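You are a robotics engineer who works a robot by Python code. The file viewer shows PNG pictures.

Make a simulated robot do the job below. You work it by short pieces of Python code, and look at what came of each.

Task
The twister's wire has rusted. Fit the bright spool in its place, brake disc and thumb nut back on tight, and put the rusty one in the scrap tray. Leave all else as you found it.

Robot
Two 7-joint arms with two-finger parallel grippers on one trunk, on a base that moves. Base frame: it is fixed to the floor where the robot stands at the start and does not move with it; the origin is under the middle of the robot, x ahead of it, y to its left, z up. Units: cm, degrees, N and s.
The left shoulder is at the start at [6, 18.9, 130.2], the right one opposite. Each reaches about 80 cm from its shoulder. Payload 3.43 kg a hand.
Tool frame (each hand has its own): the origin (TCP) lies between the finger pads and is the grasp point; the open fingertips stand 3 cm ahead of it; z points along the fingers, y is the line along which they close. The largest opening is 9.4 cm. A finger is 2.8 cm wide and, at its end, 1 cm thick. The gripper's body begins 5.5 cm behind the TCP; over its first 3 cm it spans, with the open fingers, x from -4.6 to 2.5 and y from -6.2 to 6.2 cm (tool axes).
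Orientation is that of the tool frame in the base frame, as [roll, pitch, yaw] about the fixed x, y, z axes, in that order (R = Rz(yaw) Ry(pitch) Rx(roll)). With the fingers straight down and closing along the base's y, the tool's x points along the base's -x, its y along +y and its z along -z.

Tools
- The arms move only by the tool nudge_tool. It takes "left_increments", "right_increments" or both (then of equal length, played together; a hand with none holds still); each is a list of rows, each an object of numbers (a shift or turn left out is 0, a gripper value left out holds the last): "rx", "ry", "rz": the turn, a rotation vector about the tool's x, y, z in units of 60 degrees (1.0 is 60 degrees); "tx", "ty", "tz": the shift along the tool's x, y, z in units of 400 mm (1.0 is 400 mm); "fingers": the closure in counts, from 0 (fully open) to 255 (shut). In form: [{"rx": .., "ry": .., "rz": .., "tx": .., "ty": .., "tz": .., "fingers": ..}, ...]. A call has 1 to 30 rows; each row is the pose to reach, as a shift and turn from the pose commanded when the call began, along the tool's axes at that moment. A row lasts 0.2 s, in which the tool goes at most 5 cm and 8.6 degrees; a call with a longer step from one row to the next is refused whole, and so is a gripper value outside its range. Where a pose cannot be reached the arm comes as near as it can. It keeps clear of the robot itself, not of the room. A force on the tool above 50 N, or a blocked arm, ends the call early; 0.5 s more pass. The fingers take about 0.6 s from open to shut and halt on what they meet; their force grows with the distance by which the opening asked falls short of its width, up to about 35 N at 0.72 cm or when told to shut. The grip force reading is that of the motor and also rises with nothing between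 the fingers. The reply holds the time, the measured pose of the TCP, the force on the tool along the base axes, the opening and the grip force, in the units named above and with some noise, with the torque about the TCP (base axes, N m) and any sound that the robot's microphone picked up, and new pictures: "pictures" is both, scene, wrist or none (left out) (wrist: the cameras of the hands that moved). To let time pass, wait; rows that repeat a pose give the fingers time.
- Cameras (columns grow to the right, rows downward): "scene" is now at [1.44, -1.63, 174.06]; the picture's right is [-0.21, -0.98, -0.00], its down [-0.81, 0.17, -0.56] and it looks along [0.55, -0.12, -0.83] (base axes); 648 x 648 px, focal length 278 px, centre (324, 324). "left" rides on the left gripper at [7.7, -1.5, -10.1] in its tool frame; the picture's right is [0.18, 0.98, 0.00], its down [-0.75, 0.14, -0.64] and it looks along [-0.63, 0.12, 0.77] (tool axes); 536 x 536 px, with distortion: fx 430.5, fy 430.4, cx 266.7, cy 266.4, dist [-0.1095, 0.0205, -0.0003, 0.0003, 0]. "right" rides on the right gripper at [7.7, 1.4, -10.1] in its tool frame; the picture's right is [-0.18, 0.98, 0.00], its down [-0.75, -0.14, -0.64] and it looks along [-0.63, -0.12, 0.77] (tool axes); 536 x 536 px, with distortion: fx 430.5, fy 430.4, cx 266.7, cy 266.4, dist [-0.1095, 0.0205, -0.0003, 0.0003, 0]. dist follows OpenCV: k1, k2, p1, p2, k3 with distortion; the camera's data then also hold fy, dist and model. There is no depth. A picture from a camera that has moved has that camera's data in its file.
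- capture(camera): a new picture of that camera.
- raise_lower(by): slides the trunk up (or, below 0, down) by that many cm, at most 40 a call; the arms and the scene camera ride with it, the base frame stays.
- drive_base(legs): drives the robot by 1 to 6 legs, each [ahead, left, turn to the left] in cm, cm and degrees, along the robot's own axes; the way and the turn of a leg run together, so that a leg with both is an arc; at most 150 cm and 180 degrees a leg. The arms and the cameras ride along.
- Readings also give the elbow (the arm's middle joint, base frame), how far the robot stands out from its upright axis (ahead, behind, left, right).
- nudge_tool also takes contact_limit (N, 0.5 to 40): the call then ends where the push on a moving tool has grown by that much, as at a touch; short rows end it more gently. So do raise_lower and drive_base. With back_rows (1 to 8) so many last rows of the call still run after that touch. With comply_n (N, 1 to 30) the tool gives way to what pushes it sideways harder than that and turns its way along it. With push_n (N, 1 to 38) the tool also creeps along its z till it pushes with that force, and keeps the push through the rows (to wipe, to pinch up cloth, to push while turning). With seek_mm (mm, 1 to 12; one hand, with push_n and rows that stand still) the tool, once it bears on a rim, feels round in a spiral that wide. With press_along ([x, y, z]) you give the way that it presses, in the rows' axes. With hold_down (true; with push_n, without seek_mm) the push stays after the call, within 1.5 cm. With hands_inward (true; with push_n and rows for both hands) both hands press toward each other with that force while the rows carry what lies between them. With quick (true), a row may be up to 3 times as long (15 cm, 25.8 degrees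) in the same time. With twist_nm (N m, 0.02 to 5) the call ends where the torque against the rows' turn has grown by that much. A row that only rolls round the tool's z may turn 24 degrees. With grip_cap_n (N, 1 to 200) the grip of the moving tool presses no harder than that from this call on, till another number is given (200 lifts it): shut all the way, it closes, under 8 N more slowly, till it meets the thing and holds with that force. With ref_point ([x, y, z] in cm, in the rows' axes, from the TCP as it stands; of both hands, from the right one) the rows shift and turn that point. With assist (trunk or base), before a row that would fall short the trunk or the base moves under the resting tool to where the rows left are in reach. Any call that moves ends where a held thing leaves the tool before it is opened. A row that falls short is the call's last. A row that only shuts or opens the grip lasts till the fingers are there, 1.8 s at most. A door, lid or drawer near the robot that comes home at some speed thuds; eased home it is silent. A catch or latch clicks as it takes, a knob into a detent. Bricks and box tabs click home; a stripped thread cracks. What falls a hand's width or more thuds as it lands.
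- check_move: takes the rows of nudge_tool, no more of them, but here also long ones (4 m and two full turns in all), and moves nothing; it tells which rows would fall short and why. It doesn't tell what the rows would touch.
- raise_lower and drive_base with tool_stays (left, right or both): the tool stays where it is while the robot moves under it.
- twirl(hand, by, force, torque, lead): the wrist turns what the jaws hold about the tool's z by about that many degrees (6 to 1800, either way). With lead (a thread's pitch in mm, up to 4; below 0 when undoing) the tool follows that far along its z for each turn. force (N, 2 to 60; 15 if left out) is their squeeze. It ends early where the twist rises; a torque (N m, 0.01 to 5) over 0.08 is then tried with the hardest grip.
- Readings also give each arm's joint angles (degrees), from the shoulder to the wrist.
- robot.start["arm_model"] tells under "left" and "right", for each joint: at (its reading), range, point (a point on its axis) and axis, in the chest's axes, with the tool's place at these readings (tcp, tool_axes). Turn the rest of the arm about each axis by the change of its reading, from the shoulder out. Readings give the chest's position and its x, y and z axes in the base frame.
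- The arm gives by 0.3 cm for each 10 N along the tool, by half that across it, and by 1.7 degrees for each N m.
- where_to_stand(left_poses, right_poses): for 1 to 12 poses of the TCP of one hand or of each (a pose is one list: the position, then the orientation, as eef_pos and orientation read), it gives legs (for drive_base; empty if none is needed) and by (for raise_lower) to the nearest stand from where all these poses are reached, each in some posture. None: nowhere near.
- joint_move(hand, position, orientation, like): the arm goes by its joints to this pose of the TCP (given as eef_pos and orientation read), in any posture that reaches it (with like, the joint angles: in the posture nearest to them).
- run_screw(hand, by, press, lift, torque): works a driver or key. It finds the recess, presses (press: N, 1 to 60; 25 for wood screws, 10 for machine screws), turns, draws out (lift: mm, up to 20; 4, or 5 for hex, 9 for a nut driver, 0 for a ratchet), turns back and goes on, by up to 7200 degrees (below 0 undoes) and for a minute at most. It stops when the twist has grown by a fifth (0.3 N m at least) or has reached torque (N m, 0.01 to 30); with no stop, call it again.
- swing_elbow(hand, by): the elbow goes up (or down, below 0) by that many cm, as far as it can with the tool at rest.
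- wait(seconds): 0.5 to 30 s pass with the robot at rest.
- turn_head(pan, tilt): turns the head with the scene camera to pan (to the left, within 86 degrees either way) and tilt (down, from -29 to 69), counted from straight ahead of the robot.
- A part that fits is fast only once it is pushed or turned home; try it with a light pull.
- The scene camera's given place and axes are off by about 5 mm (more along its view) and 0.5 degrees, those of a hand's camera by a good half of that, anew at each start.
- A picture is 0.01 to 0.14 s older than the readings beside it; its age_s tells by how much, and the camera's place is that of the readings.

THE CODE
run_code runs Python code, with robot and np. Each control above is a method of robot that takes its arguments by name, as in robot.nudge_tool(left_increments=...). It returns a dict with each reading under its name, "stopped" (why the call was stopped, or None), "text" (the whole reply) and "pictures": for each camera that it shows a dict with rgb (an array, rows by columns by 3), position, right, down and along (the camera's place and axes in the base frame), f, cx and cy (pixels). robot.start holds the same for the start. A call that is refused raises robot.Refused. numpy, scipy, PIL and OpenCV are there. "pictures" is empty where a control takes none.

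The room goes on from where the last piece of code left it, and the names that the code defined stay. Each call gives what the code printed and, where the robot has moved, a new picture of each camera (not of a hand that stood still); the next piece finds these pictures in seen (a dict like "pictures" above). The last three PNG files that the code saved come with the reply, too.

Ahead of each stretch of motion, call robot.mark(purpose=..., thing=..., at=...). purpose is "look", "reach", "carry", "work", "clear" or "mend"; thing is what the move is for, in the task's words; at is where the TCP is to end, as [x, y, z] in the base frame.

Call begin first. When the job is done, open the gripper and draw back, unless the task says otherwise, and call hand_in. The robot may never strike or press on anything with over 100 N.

Request:
begin()

```text
The code runs in /workdir/runs/start0.
time: 0.0
left_eef_pos: [40.53, 8.7, 112.41]
left_orientation: [180.0, -0.1, 180.0]
left_force: [-0.5, -0.6, -0.9]
left_torque: [-0.01, 0.02, 0.0]
left_gripper_width: 9.38
left_grip_force: 0.1
left_joint angles: [-16.5, 22.0, 19.8, 107.9, 0.0, 30.3, 16.5]
left_elbow: [24.24, 13.24, 154.64]
right_eef_pos: [33.18, -24.73, 107.65]
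right_orientation: [-180.0, -0.1, -180.0]
right_force: [-0.6, -0.2, -0.4]
right_torque: [0.04, 0.01, -0.02]
right_gripper_width: 9.39
right_grip_force: 0.0
right_joint angles: [12.1, 18.6, 26.3, 123.3, 0.0, 11.7, -12.1]
right_elbow: [24.33, -22.97, 153.98]
trunk travel left (down, up): [-87.4, 11.6]
robot x, y, heading: [-0.07, -0.12, 0.2]
stands out: [45.5, 23.0, 27.0, 30.9]
chest position: [0.24, -0.12, 130.17]
chest axes: [[1.0, 0.0, -0.0014], [0.0, 1.0, 0.0005], [0.0014, -0.0005, 1.0]]
head pan, tilt: [-12.1, 55.5]
at 0 s; pictures: scene, right, left
```

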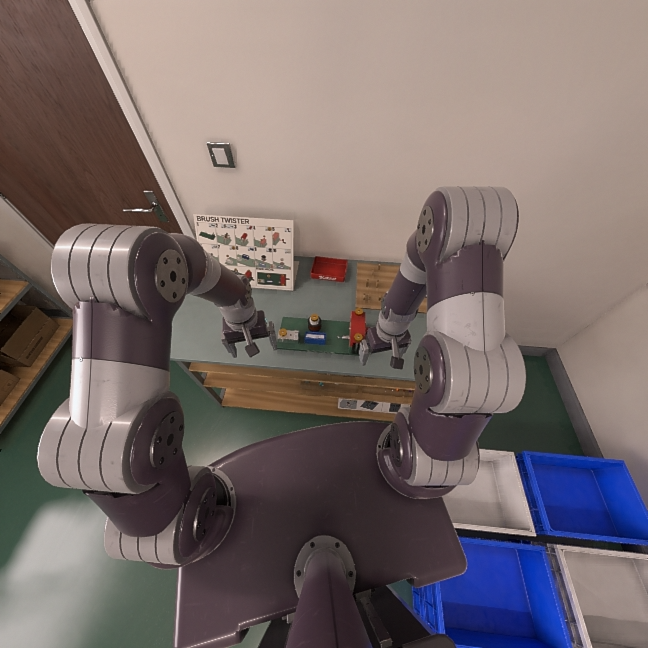

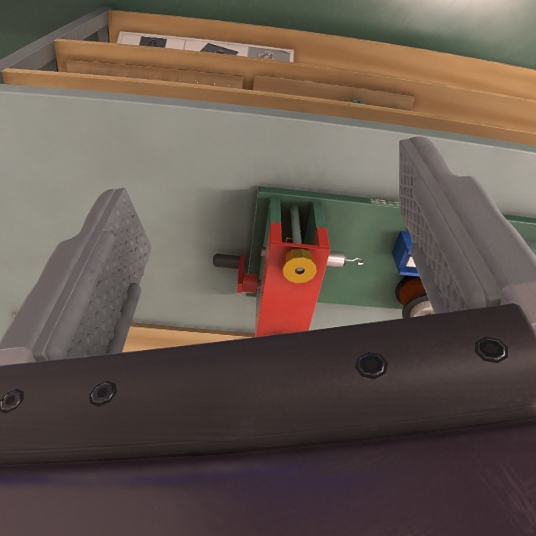

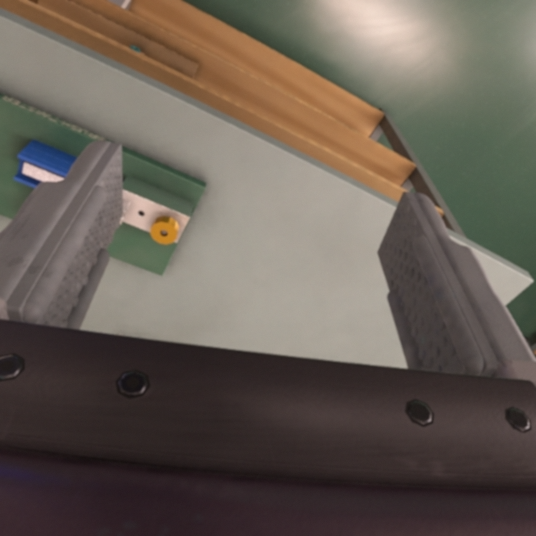

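```python
from PIL import Image
import cv2, json
S=robot.start
print(S.keys())
for k,p in S['pictures'].items():
    print(k,{a:(b if a!='rgb' else b.shape) for a,b in p.items()})
def crop(p,box,name,sc=4):
    im=Image.fromarray(p['rgb'] if isinstance(p,dict) else p).crop(box)
    im=im.resize((int(im.width*sc),int(im.height*sc)),Image.LANCZOS); im.save(name)
crop(S['pictures']['scene'],(180,200,440,400),'a.png',5)
crop(S['pictures']['scene'],(185,205,305,300),'b.png',10)
print(S['arm_model'])
```

```text
dict_keys(['stopped', 'text', 'time', 'left_eef_pos', 'left_orientation', 'left_force', 'left_torque', 'left_gripper_width', 'left_grip_force', 'left_joint angles', 'left_elbow', 'right_eef_pos', 'right_orientation', 'right_force', 'right_torque', 'right_gripper_width', 'right_grip_force', 'right_joint angles', 'right_elbow', 'trunk travel left (down, up)', 'robot x, y, heading', 'stands out', 'chest position', 'chest axes', 'head pan, tilt', 'pictures', 'arm_model'])
scene {'position': array([  1.44,  -1.63, 174.06]), 'right': array([-2.101e-01, -9.777e-01, -2.000e-04]), 'down': array([-0.807 ,  0.1735, -0.5645]), 'along': array([ 0.552 , -0.1184, -0.8254]), 'f': 278.3, 'cx': 324.0, 'cy': 324.0, 'age_s': 0.04, 'rgb': (648, 648, 3)}
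right {'position': array([ 25.37, -23.3 , 117.81]), 'right': array([ 0.1851,  0.9827, -0.0012]), 'down': array([ 0.7549, -0.1414,  0.6404]), 'along': array([ 0.6292, -0.1195, -0.768 ]), 'f': 430.5, 'cx': 266.7, 'cy': 266.4, 'fy': 430.4, 'dist': array([-0.1095,  0.0205, -0.0003,  0.0003,  0.    ]), 'model': 'radial', 'age_s': 0.026, 'rgb': (536, 536, 3)}
left {'position': array([ 32.74,   7.23, 122.39]), 'right': array([-0.1842,  0.9829,  0.0012]), 'down': array([0.7543, 0.1406, 0.6414]), 'along': array([ 0.6302,  0.119 , -0.7672]), 'f': 430.5, 'cx': 266.7, 'cy': 266.4, 'fy': 430.4, 'dist': array([-0.1095,  0.0205, -0.0003,  0.0003,  0.    ]), 'model': 'radial', 'age_s': 0.046, 'rgb': (536, 536, 3)}
{'left': {'at': [-16.5, 22.0, 19.77, 107.87, -0.02, 30.34, 16.52], 'range': [[-129.0, 129.0], [-18.0, 155.0], [-26.0, 95.0], [2.0, 147.0], [-164.0, 164.0], [-115.0, 55.0], [-172.0, 172.0]], 'point': [[5.83, 18.94, -9.96], [5.81, 18.95, 0.04], [11.5, 17.26, 14.77], [24.1, 13.53, 24.32], [31.17, 11.44, 18.61], [40.11, 8.79, 2.76], [40.12, 8.78, -4.24]], 'axis': [[-0.0014, 0.0005, 1.0], [0.2841, 0.9588, -0.0001], [0.2841, 0.9588, -0.0001], [0.2841, 0.9588, -0.0001], [-0.4858, 0.144, 0.8621], [0.2844, 0.9587, 0.0001], [-0.0018, 0.0004, 1.0]], 'slides': [False, False, False, False, False, False, False], 'tcp': [40.15, 8.78, -17.74], 'tool_axes': [[-1.0, 0.0, -0.0018], [0.0, 1.0, -0.0004], [0.0018, -0.0004, -1.0]]}, 'right': {'at': [12.05, 18.61, 26.3, 123.33, 0.01, 11.74, -12.07], 'range': [[-129.0, 129.0], [-18.0, 155.0], [-26.0, 95.0], [2.0, 147.0], [-164.0, 164.0], [-115.0, 55.0], [-172.0, 172.0]], 'point': [[5.83, -18.82, -9.94], [5.81, -18.82, 0.06], [10.75, -19.87, 15.11], [24.1, -22.72, 23.93], [29.15, -23.8, 16.17], [32.85, -24.59, -1.83], [32.86, -24.6, -8.83]], 'axis': [[0.0014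, -0.0005, -1.0], [0.2089, 0.9779, -0.0002], [0.2089, 0.9779, -0.0002], [0.2089, 0.9779, -0.0002], [0.2008, -0.0431, -0.9787], [0.209, 0.9779, -0.0001], [0.0018, -0.0005, -1.0]], 'slides': [False, False, False, False, False, False, False], 'tcp': [32.88, -24.6, -22.33], 'tool_axes': [[-1.0, -0.0001, -0.0018], [-0.0001, 1.0, -0.0005], [0.0018, -0.0005, -1.0]]}}
at 0 s; pictures: a.png, b.png
```

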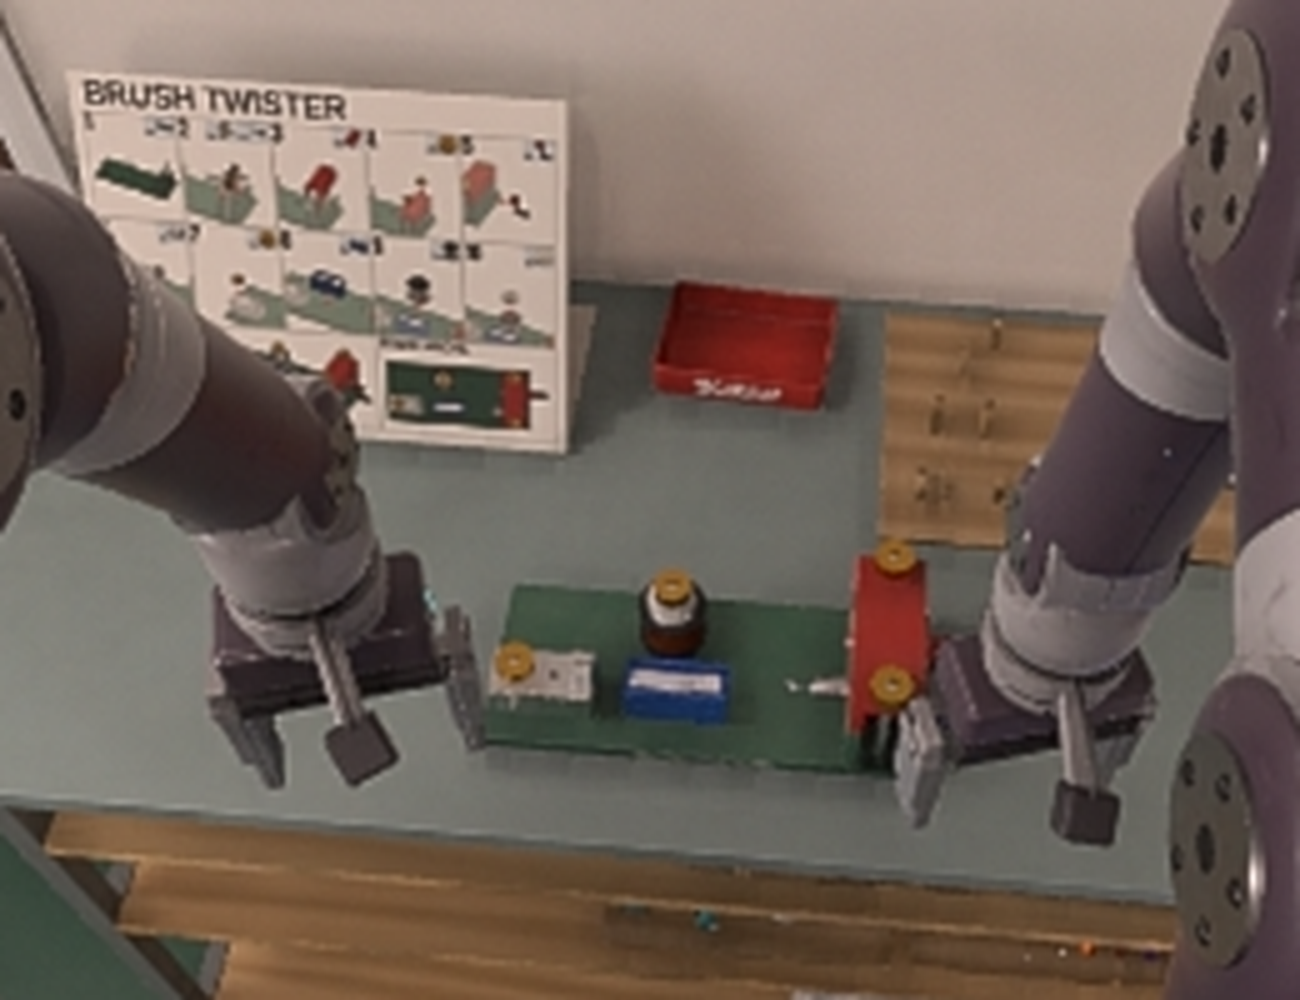

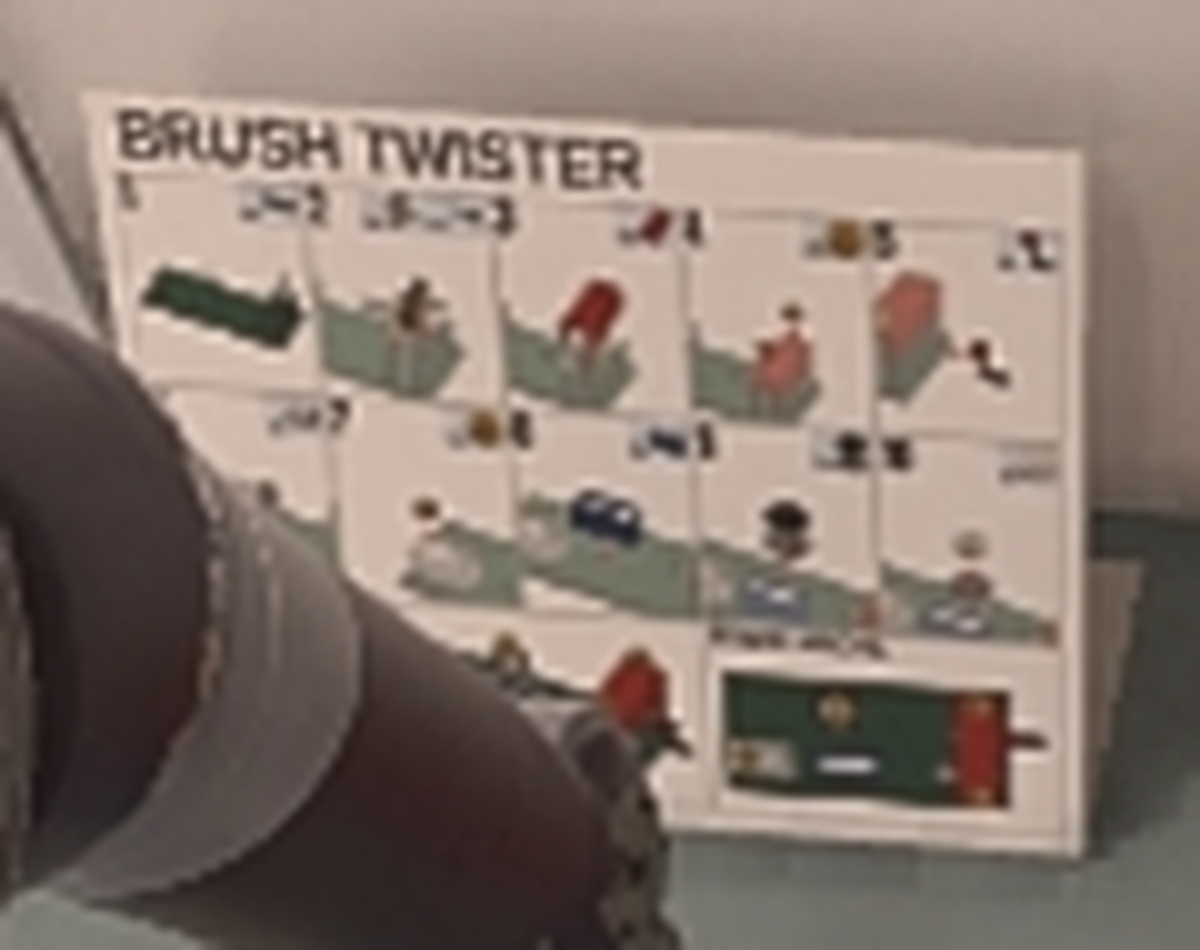

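```python
from scipy.spatial.transform import Rotation as Rot
def Kof(p):
    return np.array([[p['f'],0,p['cx']],[0,p.get('fy',p['f']),p['cy']],[0,0,1.]])
def ray(p,u,v):
    if 'dist' in p:
        x,y=cv2.undistortPoints(np.array([[[u,v]]],float),Kof(p),np.array(p['dist'],float))[0,0]
    else:
        x,y=(u-p['cx'])/p['f'],(v-p['cy'])/p['f']
    d=p['right']*x+p['down']*y+p['along']
    return np.array(p['position'],float),d/np.linalg.norm(d)
def proj(p,P):
    P=np.atleast_2d(np.array(P,float))-p['position']
    c=np.stack([P@p['right'],P@p['down'],P@p['along']],1)
    uv,_=cv2.projectPoints(c,np.zeros(3),np.zeros(3),Kof(p),np.array(p.get('dist',np.zeros(5)),float))
    return uv[:,0]
def onz(p,u,v,z):
    o,d=ray(p,u,v); return o+d*(z-o[2])/d[2]
def tri(obs):
    A=np.zeros((3,3));b=np.zeros(3);rs=[]
    for p,u,v in obs:
        o,d=ray(p,u,v);M=np.eye(3)-np.outer(d,d);A+=M;b+=M@o;rs.append((o,M))
    X=np.linalg.solve(A,b)
    return X.round(2),[round(float(np.linalg.norm(M@(X-o))),2) for o,M in rs]
def avg(cam,n=8):
    ps=[robot.capture(camera=cam)['pictures'][cam] for i in range(n)]
    p=dict(ps[-1]); p['rgb']=np.mean([q['rgb'].astype(float) for q in ps],0).round().astype(np.uint8)
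    for k in ('position','right','down','along'): p[k]=np.mean([q[k] for q in ps],0)
    return p
s0=avg('scene'); r0=avg('right'); l0=avg('left')
print(robot.capture(camera='scene')['text'])
crop(s0,(265,245,445,365),'a.png',7)
crop(r0,(200,150,470,350),'b.png',4)
crop(l0,(0,80,250,300),'c.png',4)
```

```text
taken
at 0 s; pictures: a.png, b.png, c.png
```

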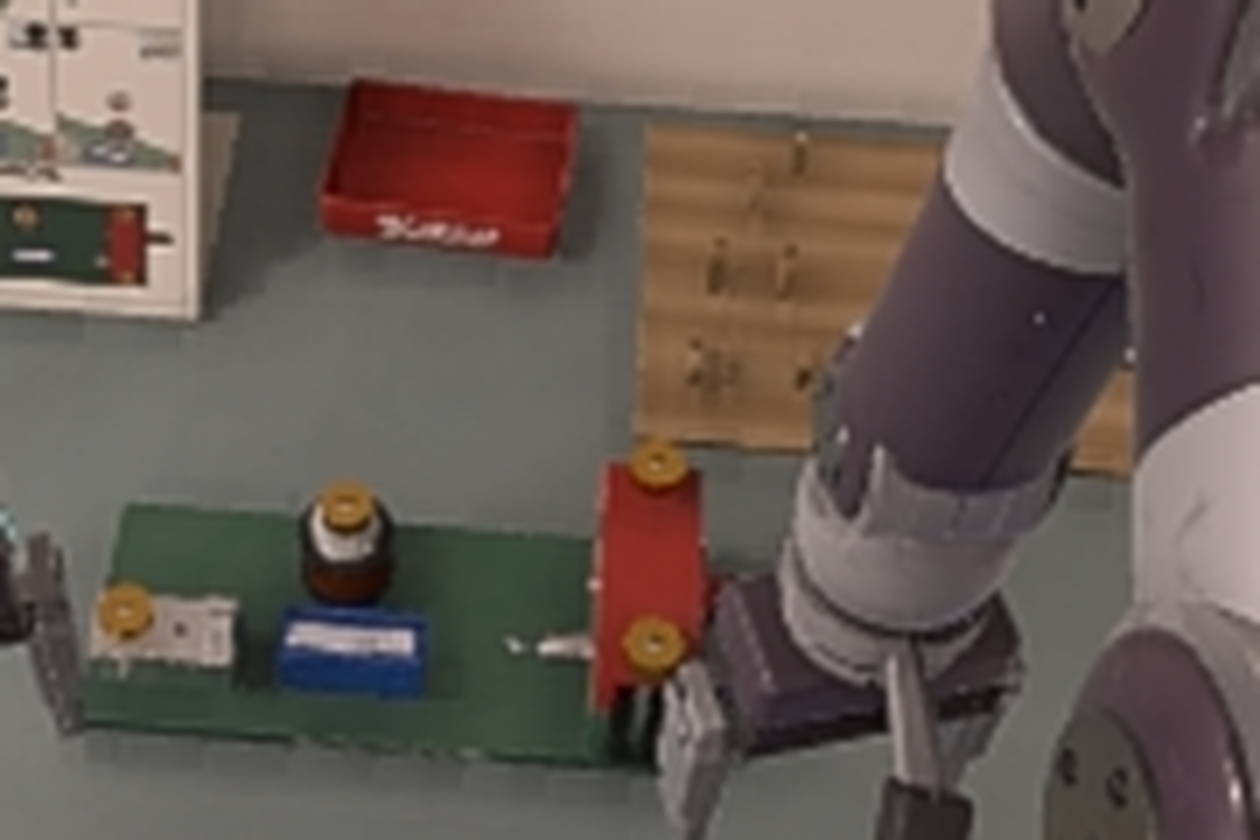

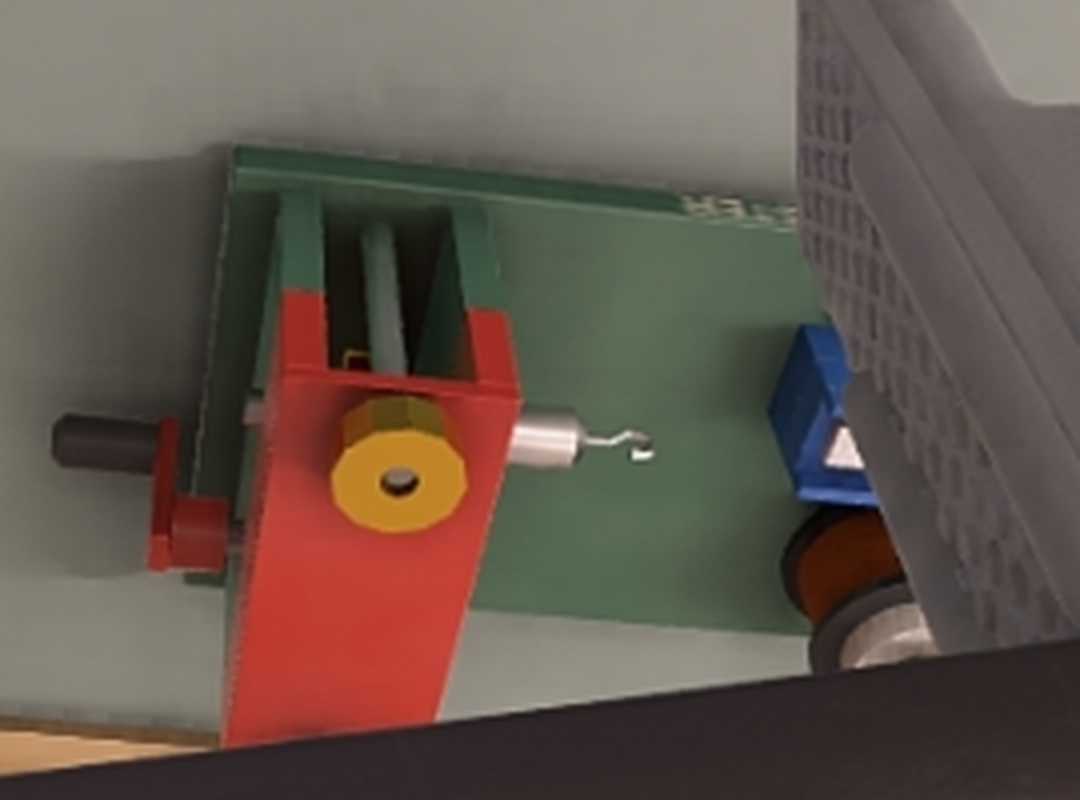

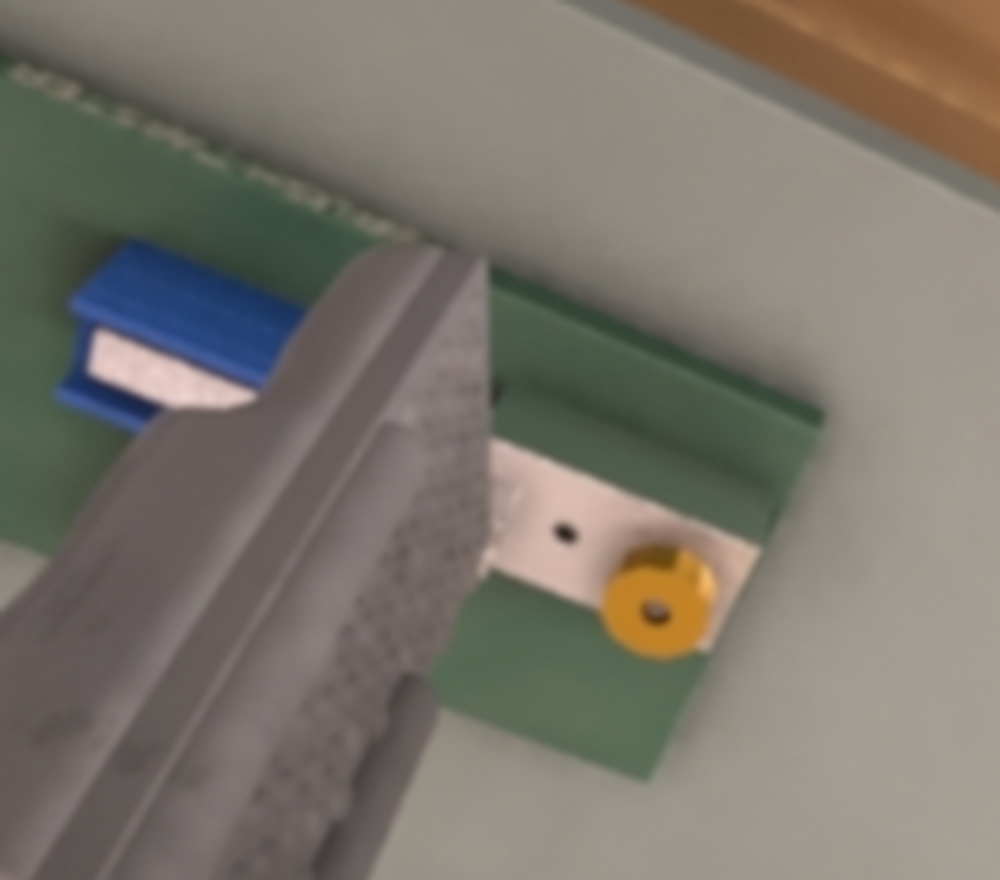

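```python
print('cover nut',tri([(r0,299.75-.5,270.5-.5),(s0,358.6,337.1)]))
print('left nut',tri([(l0,164.25-.5,232.5-.5),(s0,283,332.1)]))
print('plate far left corner',tri([(l0,648/4-.5,80+780/4-.5),(s0,265+128/7,245+505/7)]))
print('hook',tri([(r0,200+640/4-.5,150+450/4-.5),(s0,265+515/7,245+645/7)]))
print('blue corner',tri([(r0,200+770/4-.5,150+410/4-.5),(l0,57/4-.5,80+395/4-.5)]))
for z in (78,80,82,84,86,88,90):
    print(z,'nut',onz(s0,265+348/7,245+506/7,z).round(1),'tray',onz(s0,265+445/7,245+190/7,z).round(1), 'plate nl',onz(l0,823/4,80+425/4,z).round(1),'plate nr',onz(r0,200+235/4,150+168/4,z).round(1))
```

```text
cover nut (array([ 50.8 , -25.09,  87.92]), [0.03, 0.03])
left nut (array([59.67,  1.57, 86.44]), [0.0, 0.0])
plate far left corner (array([70.38,  0.69, 81.2 ]), [0.02, 0.02])
hook (array([ 55.47, -18.98,  82.54]), [0.01, 0.01])
blue corner (array([ 57.5 , -15.35,  81.38]), [1.39, 1.39])
78 nut [ 69.9 -12.3  78. ] tray [ 94.7 -23.9  78. ] plate nl [58.5  4.9 78. ] plate nr [ 47.8 -28.4  78. ]
80 nut [ 68.5 -12.1  80. ] tray [ 92.7 -23.4  80. ] plate nl [57.3  5.  80. ] plate nr [ 46.7 -28.2  80. ]
82 nut [ 67.  -11.8  82. ] tray [ 90.8 -22.9  82. ] plate nl [56.2  5.1 82. ] plate nr [ 45.5 -27.9  82. ]
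84 nut [ 65.6 -11.6  84. ] tray [ 88.8 -22.5  84. ] plate nl [55.   5.2 84. ] plate nr [ 44.4 -27.7  84. ]
86 nut [ 64.2 -11.4  86. ] tray [ 86.9 -22.   86. ] plate nl [53.9  5.3 86. ] plate nr [ 43.3 -27.4  86. ]
88 nut [ 62.8 -11.2  88. ] tray [ 85.  -21.6  88. ] plate nl [52.7  5.4 88. ] plate nr [ 42.2 -27.1  88. ]
90 nut [ 61.3 -10.9  90. ] tray [ 83.  -21.1  90. ] plate nl [51.5  5.5 90. ] plate nr [ 41.  -26.9  90. ]
at 0 s; pictures: none, as the robot has not moved
```

```python
crop(s0,(160,330,440,450),'a.png',5)
crop(r0,(0,0,536,160),'b.png',2.6)
crop(s0,(340,230,600,400),'c.png',5)
for z in (76,78,80):
    print(z,[onz(s0,u,v,z).round(1) for u,v in [(180,360),(415,379),(357,263),(356,308),(427,313)]],[onz(r0,u,v,z).round(1) for u,v in [(2,90),(530,152)]],[onz(l0,u,v,z).round(1) for u,v in [(5,17),(390,201),(531,279)]])
```

```text
76 [array([62.2, 43.1, 76. ]), array([ 35.3, -43.9,  76. ]), array([ 99.8, -39.7,  76. ]), array([ 72.5, -31.4,  76. ]), array([ 63.2, -61.1,  76. ])] [array([ 32.5, -51.3,  76. ]), array([49.1,  1. , 76. ])] [array([ 43.8, -17.2,  76. ]), array([57.4, 27.7, 76. ]), array([66., 54., 76.])]
78 [array([60.9, 42.2, 78. ]), array([ 34.6, -43. ,  78. ]), array([ 97.8, -38.9,  78. ]), array([ 71. , -30.8,  78. ]), array([ 62. , -59.9,  78. ])] [array([ 32.2, -50. ,  78. ]), array([47.9, -0.1, 78. ])] [array([ 43.3, -16.2,  78. ]), array([56.4, 26.8, 78. ]), array([64.6, 52. , 78. ])]
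80 [array([59.7, 41.3, 80. ]), array([ 33.9, -42.2,  80. ]), array([ 95.8, -38.1,  80. ]), array([ 69.6, -30.2,  80. ]), array([ 60.7, -58.7,  80. ])] [array([ 31.8, -48.6,  80. ]), array([46.8, -1.3, 80. ])] [array([ 42.8, -15.1,  80. ]), array([55.3, 25.9, 80. ]), array([63.1, 49.9, 80. ])]
at 0 s; pictures: a.png, b.png, c.png
```

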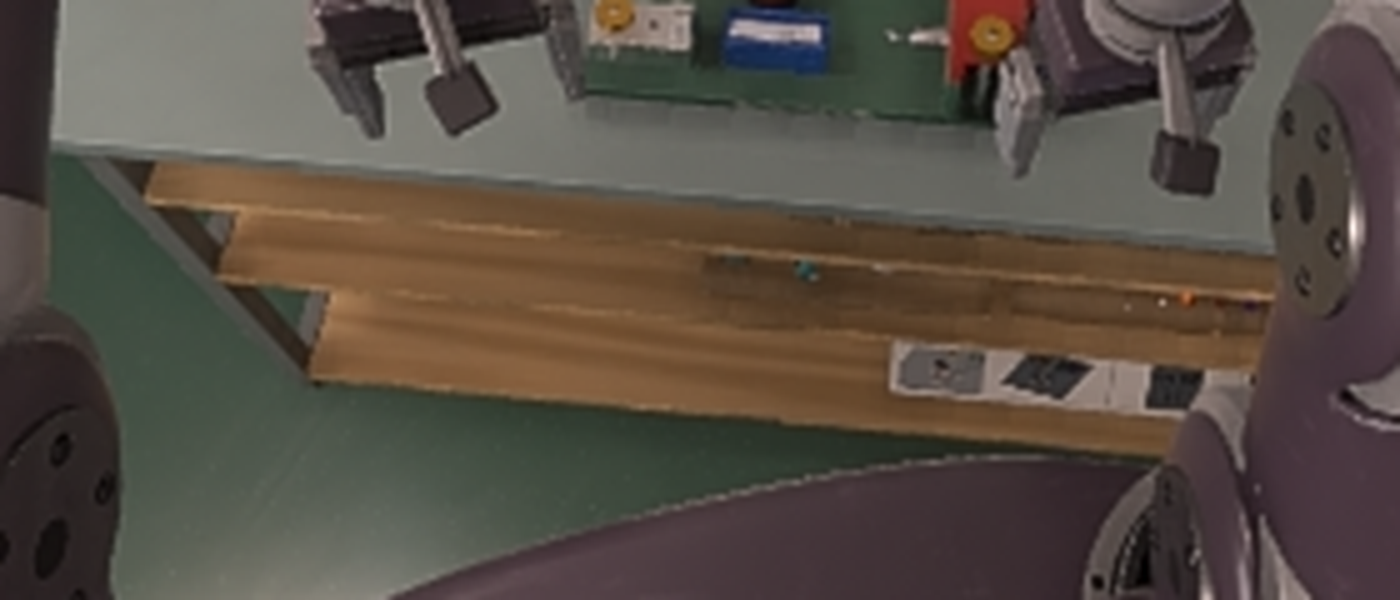

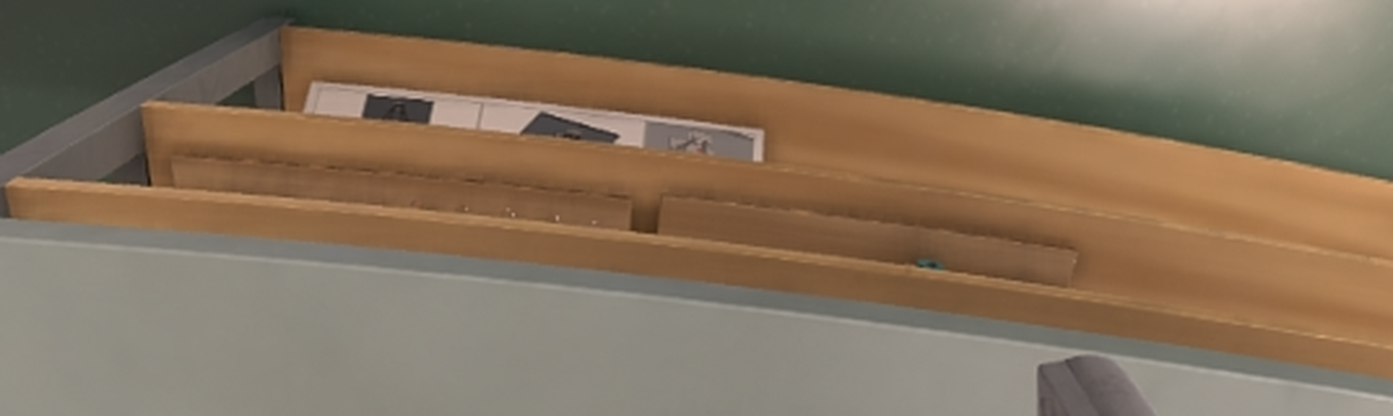

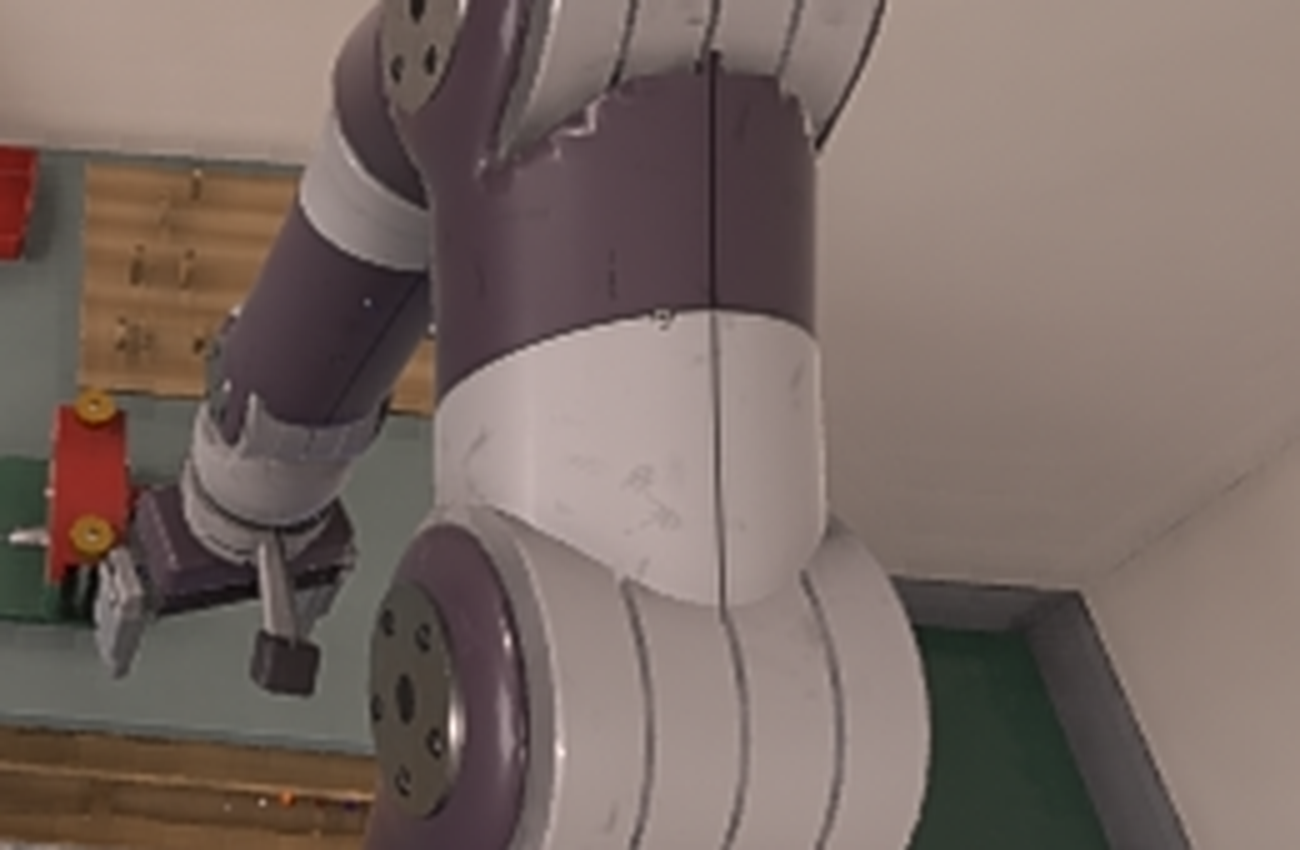

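```python
th=np.radians(-17.2); N=np.array([np.cos(th),np.sin(th),0]); T=np.array([-np.sin(th),np.cos(th),0])
for P in (onz(s0,160+316/5,330+385/5,0),onz(r0,285/2.6,20/2.6,0),onz(s0,340+1030/5,230+628/5,0)):
    print(P.round(1),P@N,P@T)
def Rdown(yaw,tilt=0):
    # fingers down; yaw 0 = camera on the robot's side; tilt>0 = fingers point outward
    return (Rot.from_euler('z',yaw,degrees=True)*Rot.from_euler('y',-tilt,degrees=True)*Rot.from_euler('xyz',[180,0,180],degrees=True))
def pose(P,R): return [float(x) for x in P]+[float(x) for x in R.as_euler('xyz',degrees=True)]
for nm,P in dict(nut=(64,-11.4,86),tray=(91,-23,80),b1=(97,-38.5,79),b2=(70,-30.5,79),b3=(61,-59,79)).items():
    print(nm,np.dot(P,N).round(1),np.dot(P,T).round(1))
for tilt in (0,20,35,50):
    r=robot.where_to_stand(left_poses=[pose((64,-11.4,88),Rdown(-17)),pose((64,-11.4,98),Rdown(-17))],right_poses=[pose((64,-11.4,84),Rdown(-17)),pose((64,-11.4,96),Rdown(-17)),pose((89,-22.5,84),Rdown(-5,tilt)),pose((72,-55,85),Rdown(-17))])
    print(tilt,r['text'])
```

```text
[69.3 48.7  0. ] 51.795222997855866 67.0388345338076
[ 33.2 -64.3   0. ] 50.74874449436195 -51.62413929871036
[  58.7 -173.5    0. ] 107.40809752090075 -148.40445960217372
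nut 64.5 8.0
tray 93.7 4.9
b1 104.0 -8.1
b2 75.9 -8.4
b3 75.7 -38.3
0 legs: None
by: None
20 legs: None
by: None
35 legs: None
by: None
50 legs: None
by: None
at 0 s; pictures: scene
```

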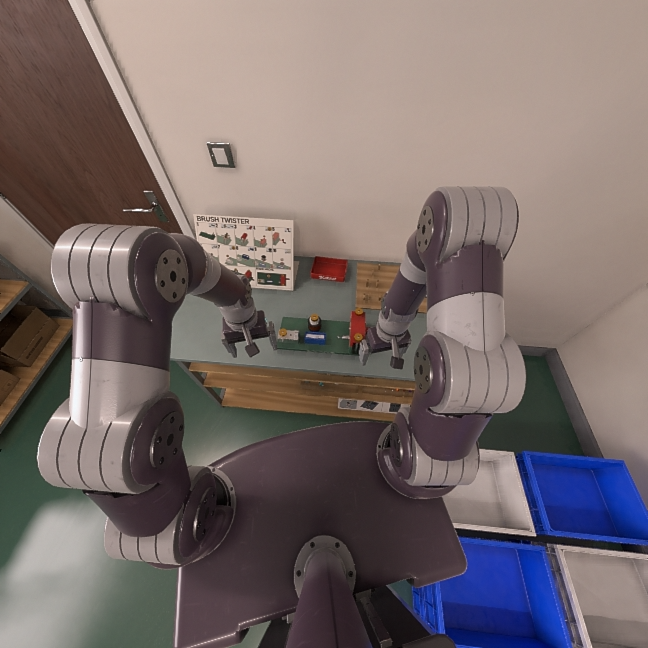

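```python
def q(**k):
    r=robot.where_to_stand(**k); return r['text'].replace('\n',' ')
print('nut L',q(left_poses=[pose((64,-11.4,88),Rdown(-17))]))
print('nut R',q(right_poses=[pose((64,-11.4,85),Rdown(-17))]))
print('both',q(left_poses=[pose((64,-11.4,88),Rdown(-17))],right_poses=[pose((64,-11.4,85),Rdown(-17))]))
print('board',q(right_poses=[pose((72,-55,85),Rdown(-17))]))
for t in (0,20,35,50,70): print('tray',t,q(right_poses=[pose((89,-22.5,84),Rdown(-5,t))]))
AM=S['arm_model']
def fk(h,qd):
    m=AM[h];R=np.eye(3);t=np.zeros(3);pts=[]
    for i in range(7):
        p=np.array(m['point'][i]);a=np.array(m['axis'][i]);a=a/np.linalg.norm(a)
        pts.append(R@p+t)
        Ri=Rot.from_rotvec(a*np.radians(qd[i]-m['at'][i])).as_matrix()
        t=t+R@(p-Ri@p);R=R@Ri
    return R@np.array(m['tcp'])+t,R@np.array(m['tool_axes']).T,np.array(pts)
for qq in ([0,90,0,2,0,55,0],[0,60,0,2,0,55,0],[0,120,0,2,0,55,0],[0,90,0,35,0,55,0],[0,90,0,60,0,30,0]):
    P,R,pts=fk('right',qq);print(qq,P.round(1),R[:,2].round(2),pts[5].round(1))
```

```text
nut L legs: [[15.0, -15.0, 0.0]] by: -10.0
nut R legs: [[15.0, 0.0, 0.0]] by: -10.0
both legs: [[15.0, -7.5, 0.0]] by: -20.0
board legs: [[15.0, -15.0, 0.0]] by: -20.0
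tray 0 legs: [[22.5, -7.5, 0.0], [0.0, 0.0, 60.0]] by: -20.0
tray 20 legs: [[22.5, 0.0, 0.0], [0.0, 0.0, 60.0]] by: -10.0
tray 35 legs: [[15.0, -7.5, 0.0], [0.0, 0.0, 30.0]] by: -30.0
tray 50 legs: [[22.5, 7.5, 0.0]] by: -20.0
tray 70 legs: [[22.5, 7.5, 0.0]] by: -20.0
[0, 90, 0, 2, 0, 55, 0] [ 75.9 -18.8 -18. ] [ 0.55 -0.   -0.84] [ 64.7 -18.8  -0.8]
[0, 60, 0, 2, 0, 55, 0] [ 75.5 -18.8  19.5] [ 0.89 -0.   -0.45] [ 57.3 -18.8  28.8]
[0, 120, 0, 2, 0, 55, 0] [ 57.5 -18.8 -50.6] [ 0.05 -0.   -1.  ] [ 56.4 -18.8 -30.1]
[0, 90, 0, 35, 0, 55, 0] [ 61.8 -18.8 -36.5] [ 0. -0. -1.] [ 61.7 -18.8 -16. ]
[0, 90, 0, 60, 0, 30, 0] [ 54.2 -18.8 -45.5] [ 0. -0. -1.] [ 54.1 -18.8 -25. ]
at 0 s; pictures: scene
```

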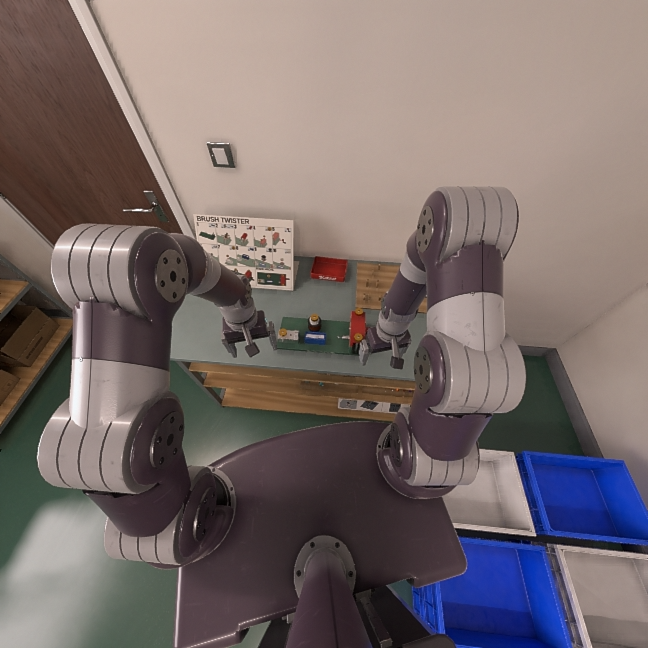

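```python
robot.mark(purpose='reach',thing='thumb nut on the rusty spool',at=[62,-6.5,112.4])
r=robot.drive_base(legs=[[21.2,0,-17]])
print(r['text'])
s1=avg('scene'); r1=avg('right'); l1=avg('left')
crop(s1,(220,260,460,420),'a.png',5)
```

```text
time: 2.2
left_eef_pos: [62.14, -6.53, 112.17]
left_orientation: [179.9, -0.2, 163.2]
left_force: [-0.8, 0.3, 0.6]
left_torque: [0.01, -0.01, 0.03]
left_gripper_width: 9.38
left_grip_force: 0.2
left_joint angles: [-16.5, 22.1, 19.7, 107.7, 0.0, 30.5, 16.5]
left_elbow: [48.11, 2.89, 154.02]
right_eef_pos: [45.55, -36.33, 107.64]
right_orientation: [179.9, -0.2, 163.3]
right_force: [-0.3, 0.6, -0.3]
right_torque: [0.02, -0.03, 0.03]
right_gripper_width: 9.39
right_grip_force: 0.1
right_joint angles: [12.0, 18.7, 26.2, 123.2, 0.0, 11.9, -12.1]
right_elbow: [37.35, -31.78, 153.97]
trunk travel left (down, up): [-87.4, 11.6]
robot x, y, heading: [20.77, -2.79, -16.8]
stands out: [45.8, 25.8, 26.9, 30.9]
chest position: [21.11, -3.2, 130.13]
chest axes: [[0.9575, -0.2885, -0.0029], [0.2885, 0.9575, 0.0007], [0.0026, -0.0015, 1.0]]
head pan, tilt: [-12.1, 55.5]
at 2 s; pictures: scene, right, left, a.png
```

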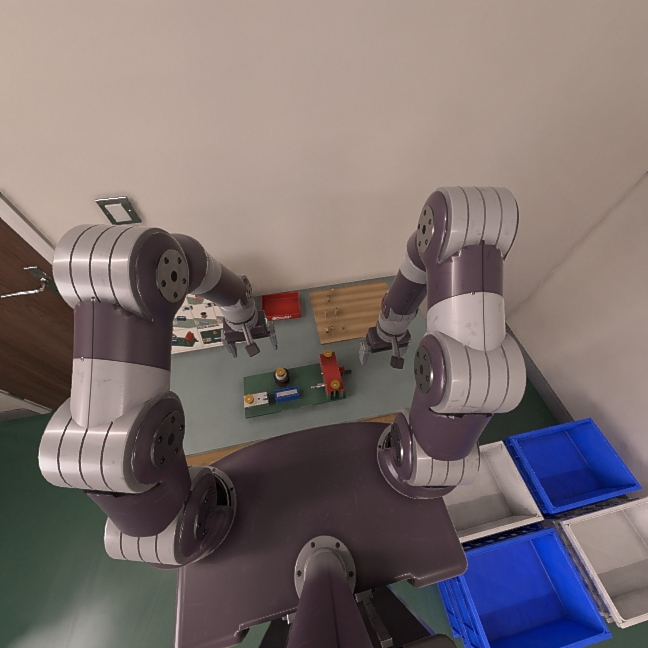

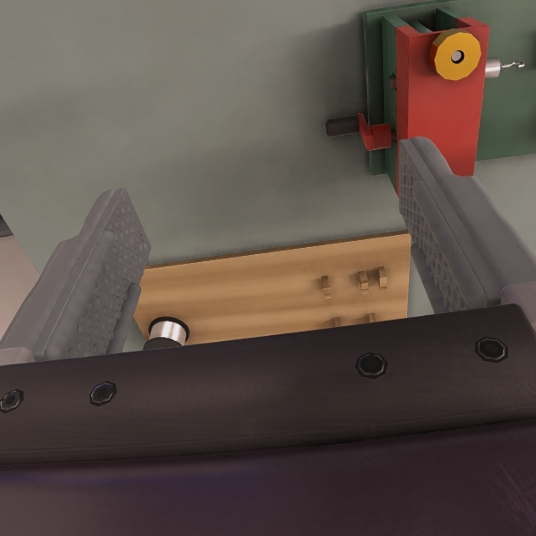

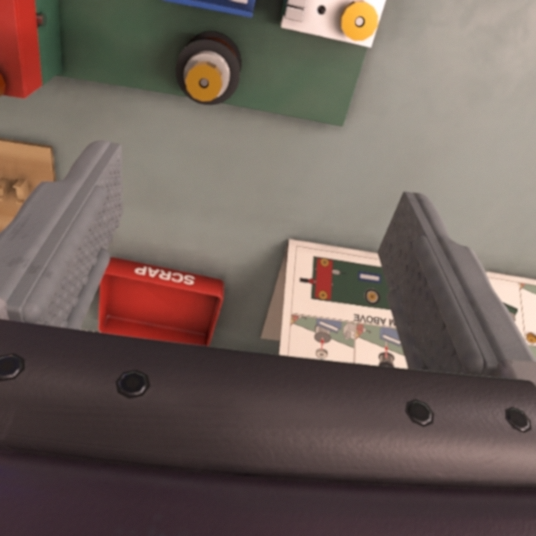

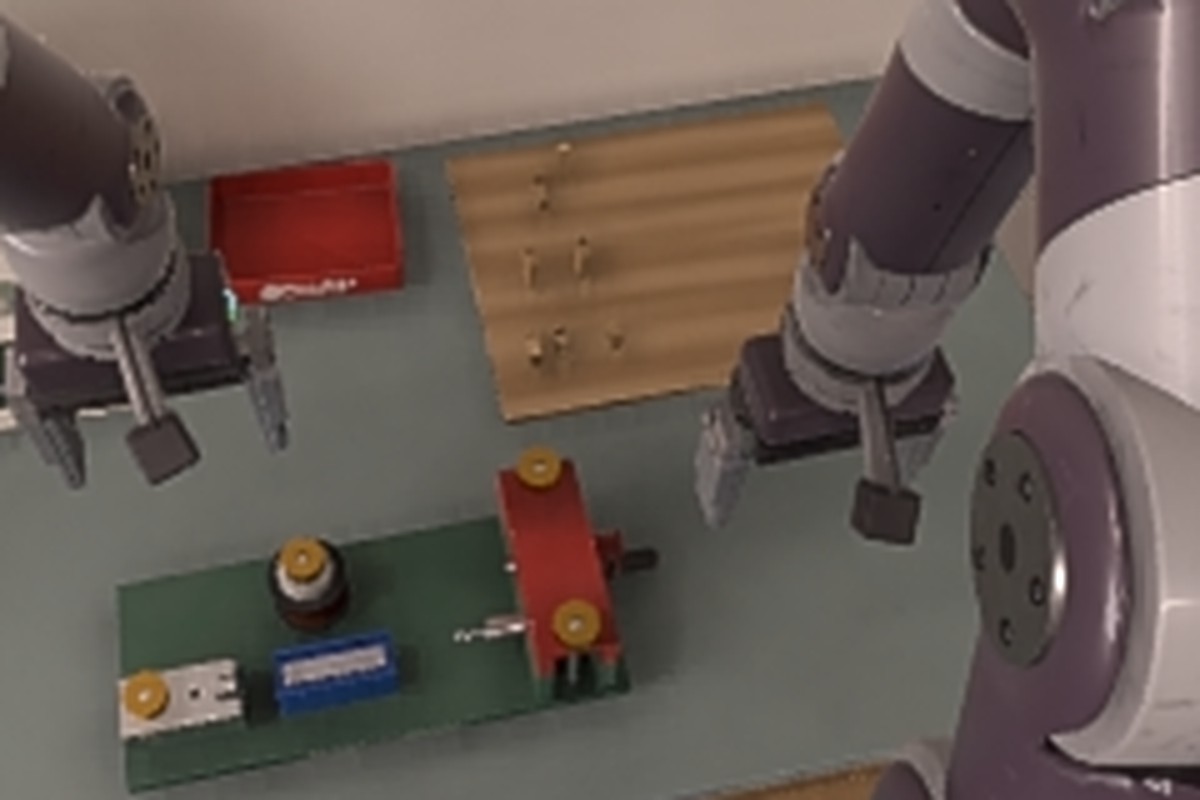

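```python
crop(l1,(160,15,260,115),'a.png',9)
crop(r1,(125,290,225,370),'b.png',9)
im=Image.fromarray(l1['rgb']).crop((260,230,430,380)).rotate(180).resize((1190,1050),Image.LANCZOS);im.save('c.png')
print('left nut',tri([(l0,163.75,232),(s0,283,332.1),(l1,359,21.5),(s1,220+144/5,260+695/5)]))
print('cover nut',tri([(r0,299.25,270),(s0,358.6,337.1),(r1,457,57),(s1,220+576/5,260+624/5)]))
print('nut',tri([(s0,265+348/7,245+506/7),(l1,203.5,83),(s1,220+302/5,260+558/5)]))
print('plate far left',tri([(l0,161.5,274.5),(l1,342,125),(s1,220+118/5,260+587/5),(s0,265+128/7,245+505/7)]))
print('plate near right',tri([(r0,200+235/4-.5,150+168/4-.5),(r1,366,12)]))
print('board corner',tri([(l1,51,148),(r1,409,234),(s1,220+507/5,260+420/5),(s0,356,308)]))
```

```text
left nut (array([61.23,  1.38, 84.23]), [0.17, 0.28, 0.25, 0.13])
cover nut (array([ 50.2 , -24.9 ,  88.75]), [0.18, 0.1, 0.1, 0.03])
nut (array([ 64.26, -11.57,  86.08]), [0.21, 0.28, 0.11])
plate far left (array([71.78,  0.55, 79.54]), [0.15, 0.21, 0.15, 0.23])
plate near right (array([ 47.12, -28.22,  79.2 ]), [0.11, 0.11])
board corner (array([ 71.05, -31.14,  78.28]), [0.29, 0.16, 0.07, 0.43])
at 2 s; pictures: a.png, b.png, c.png
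```

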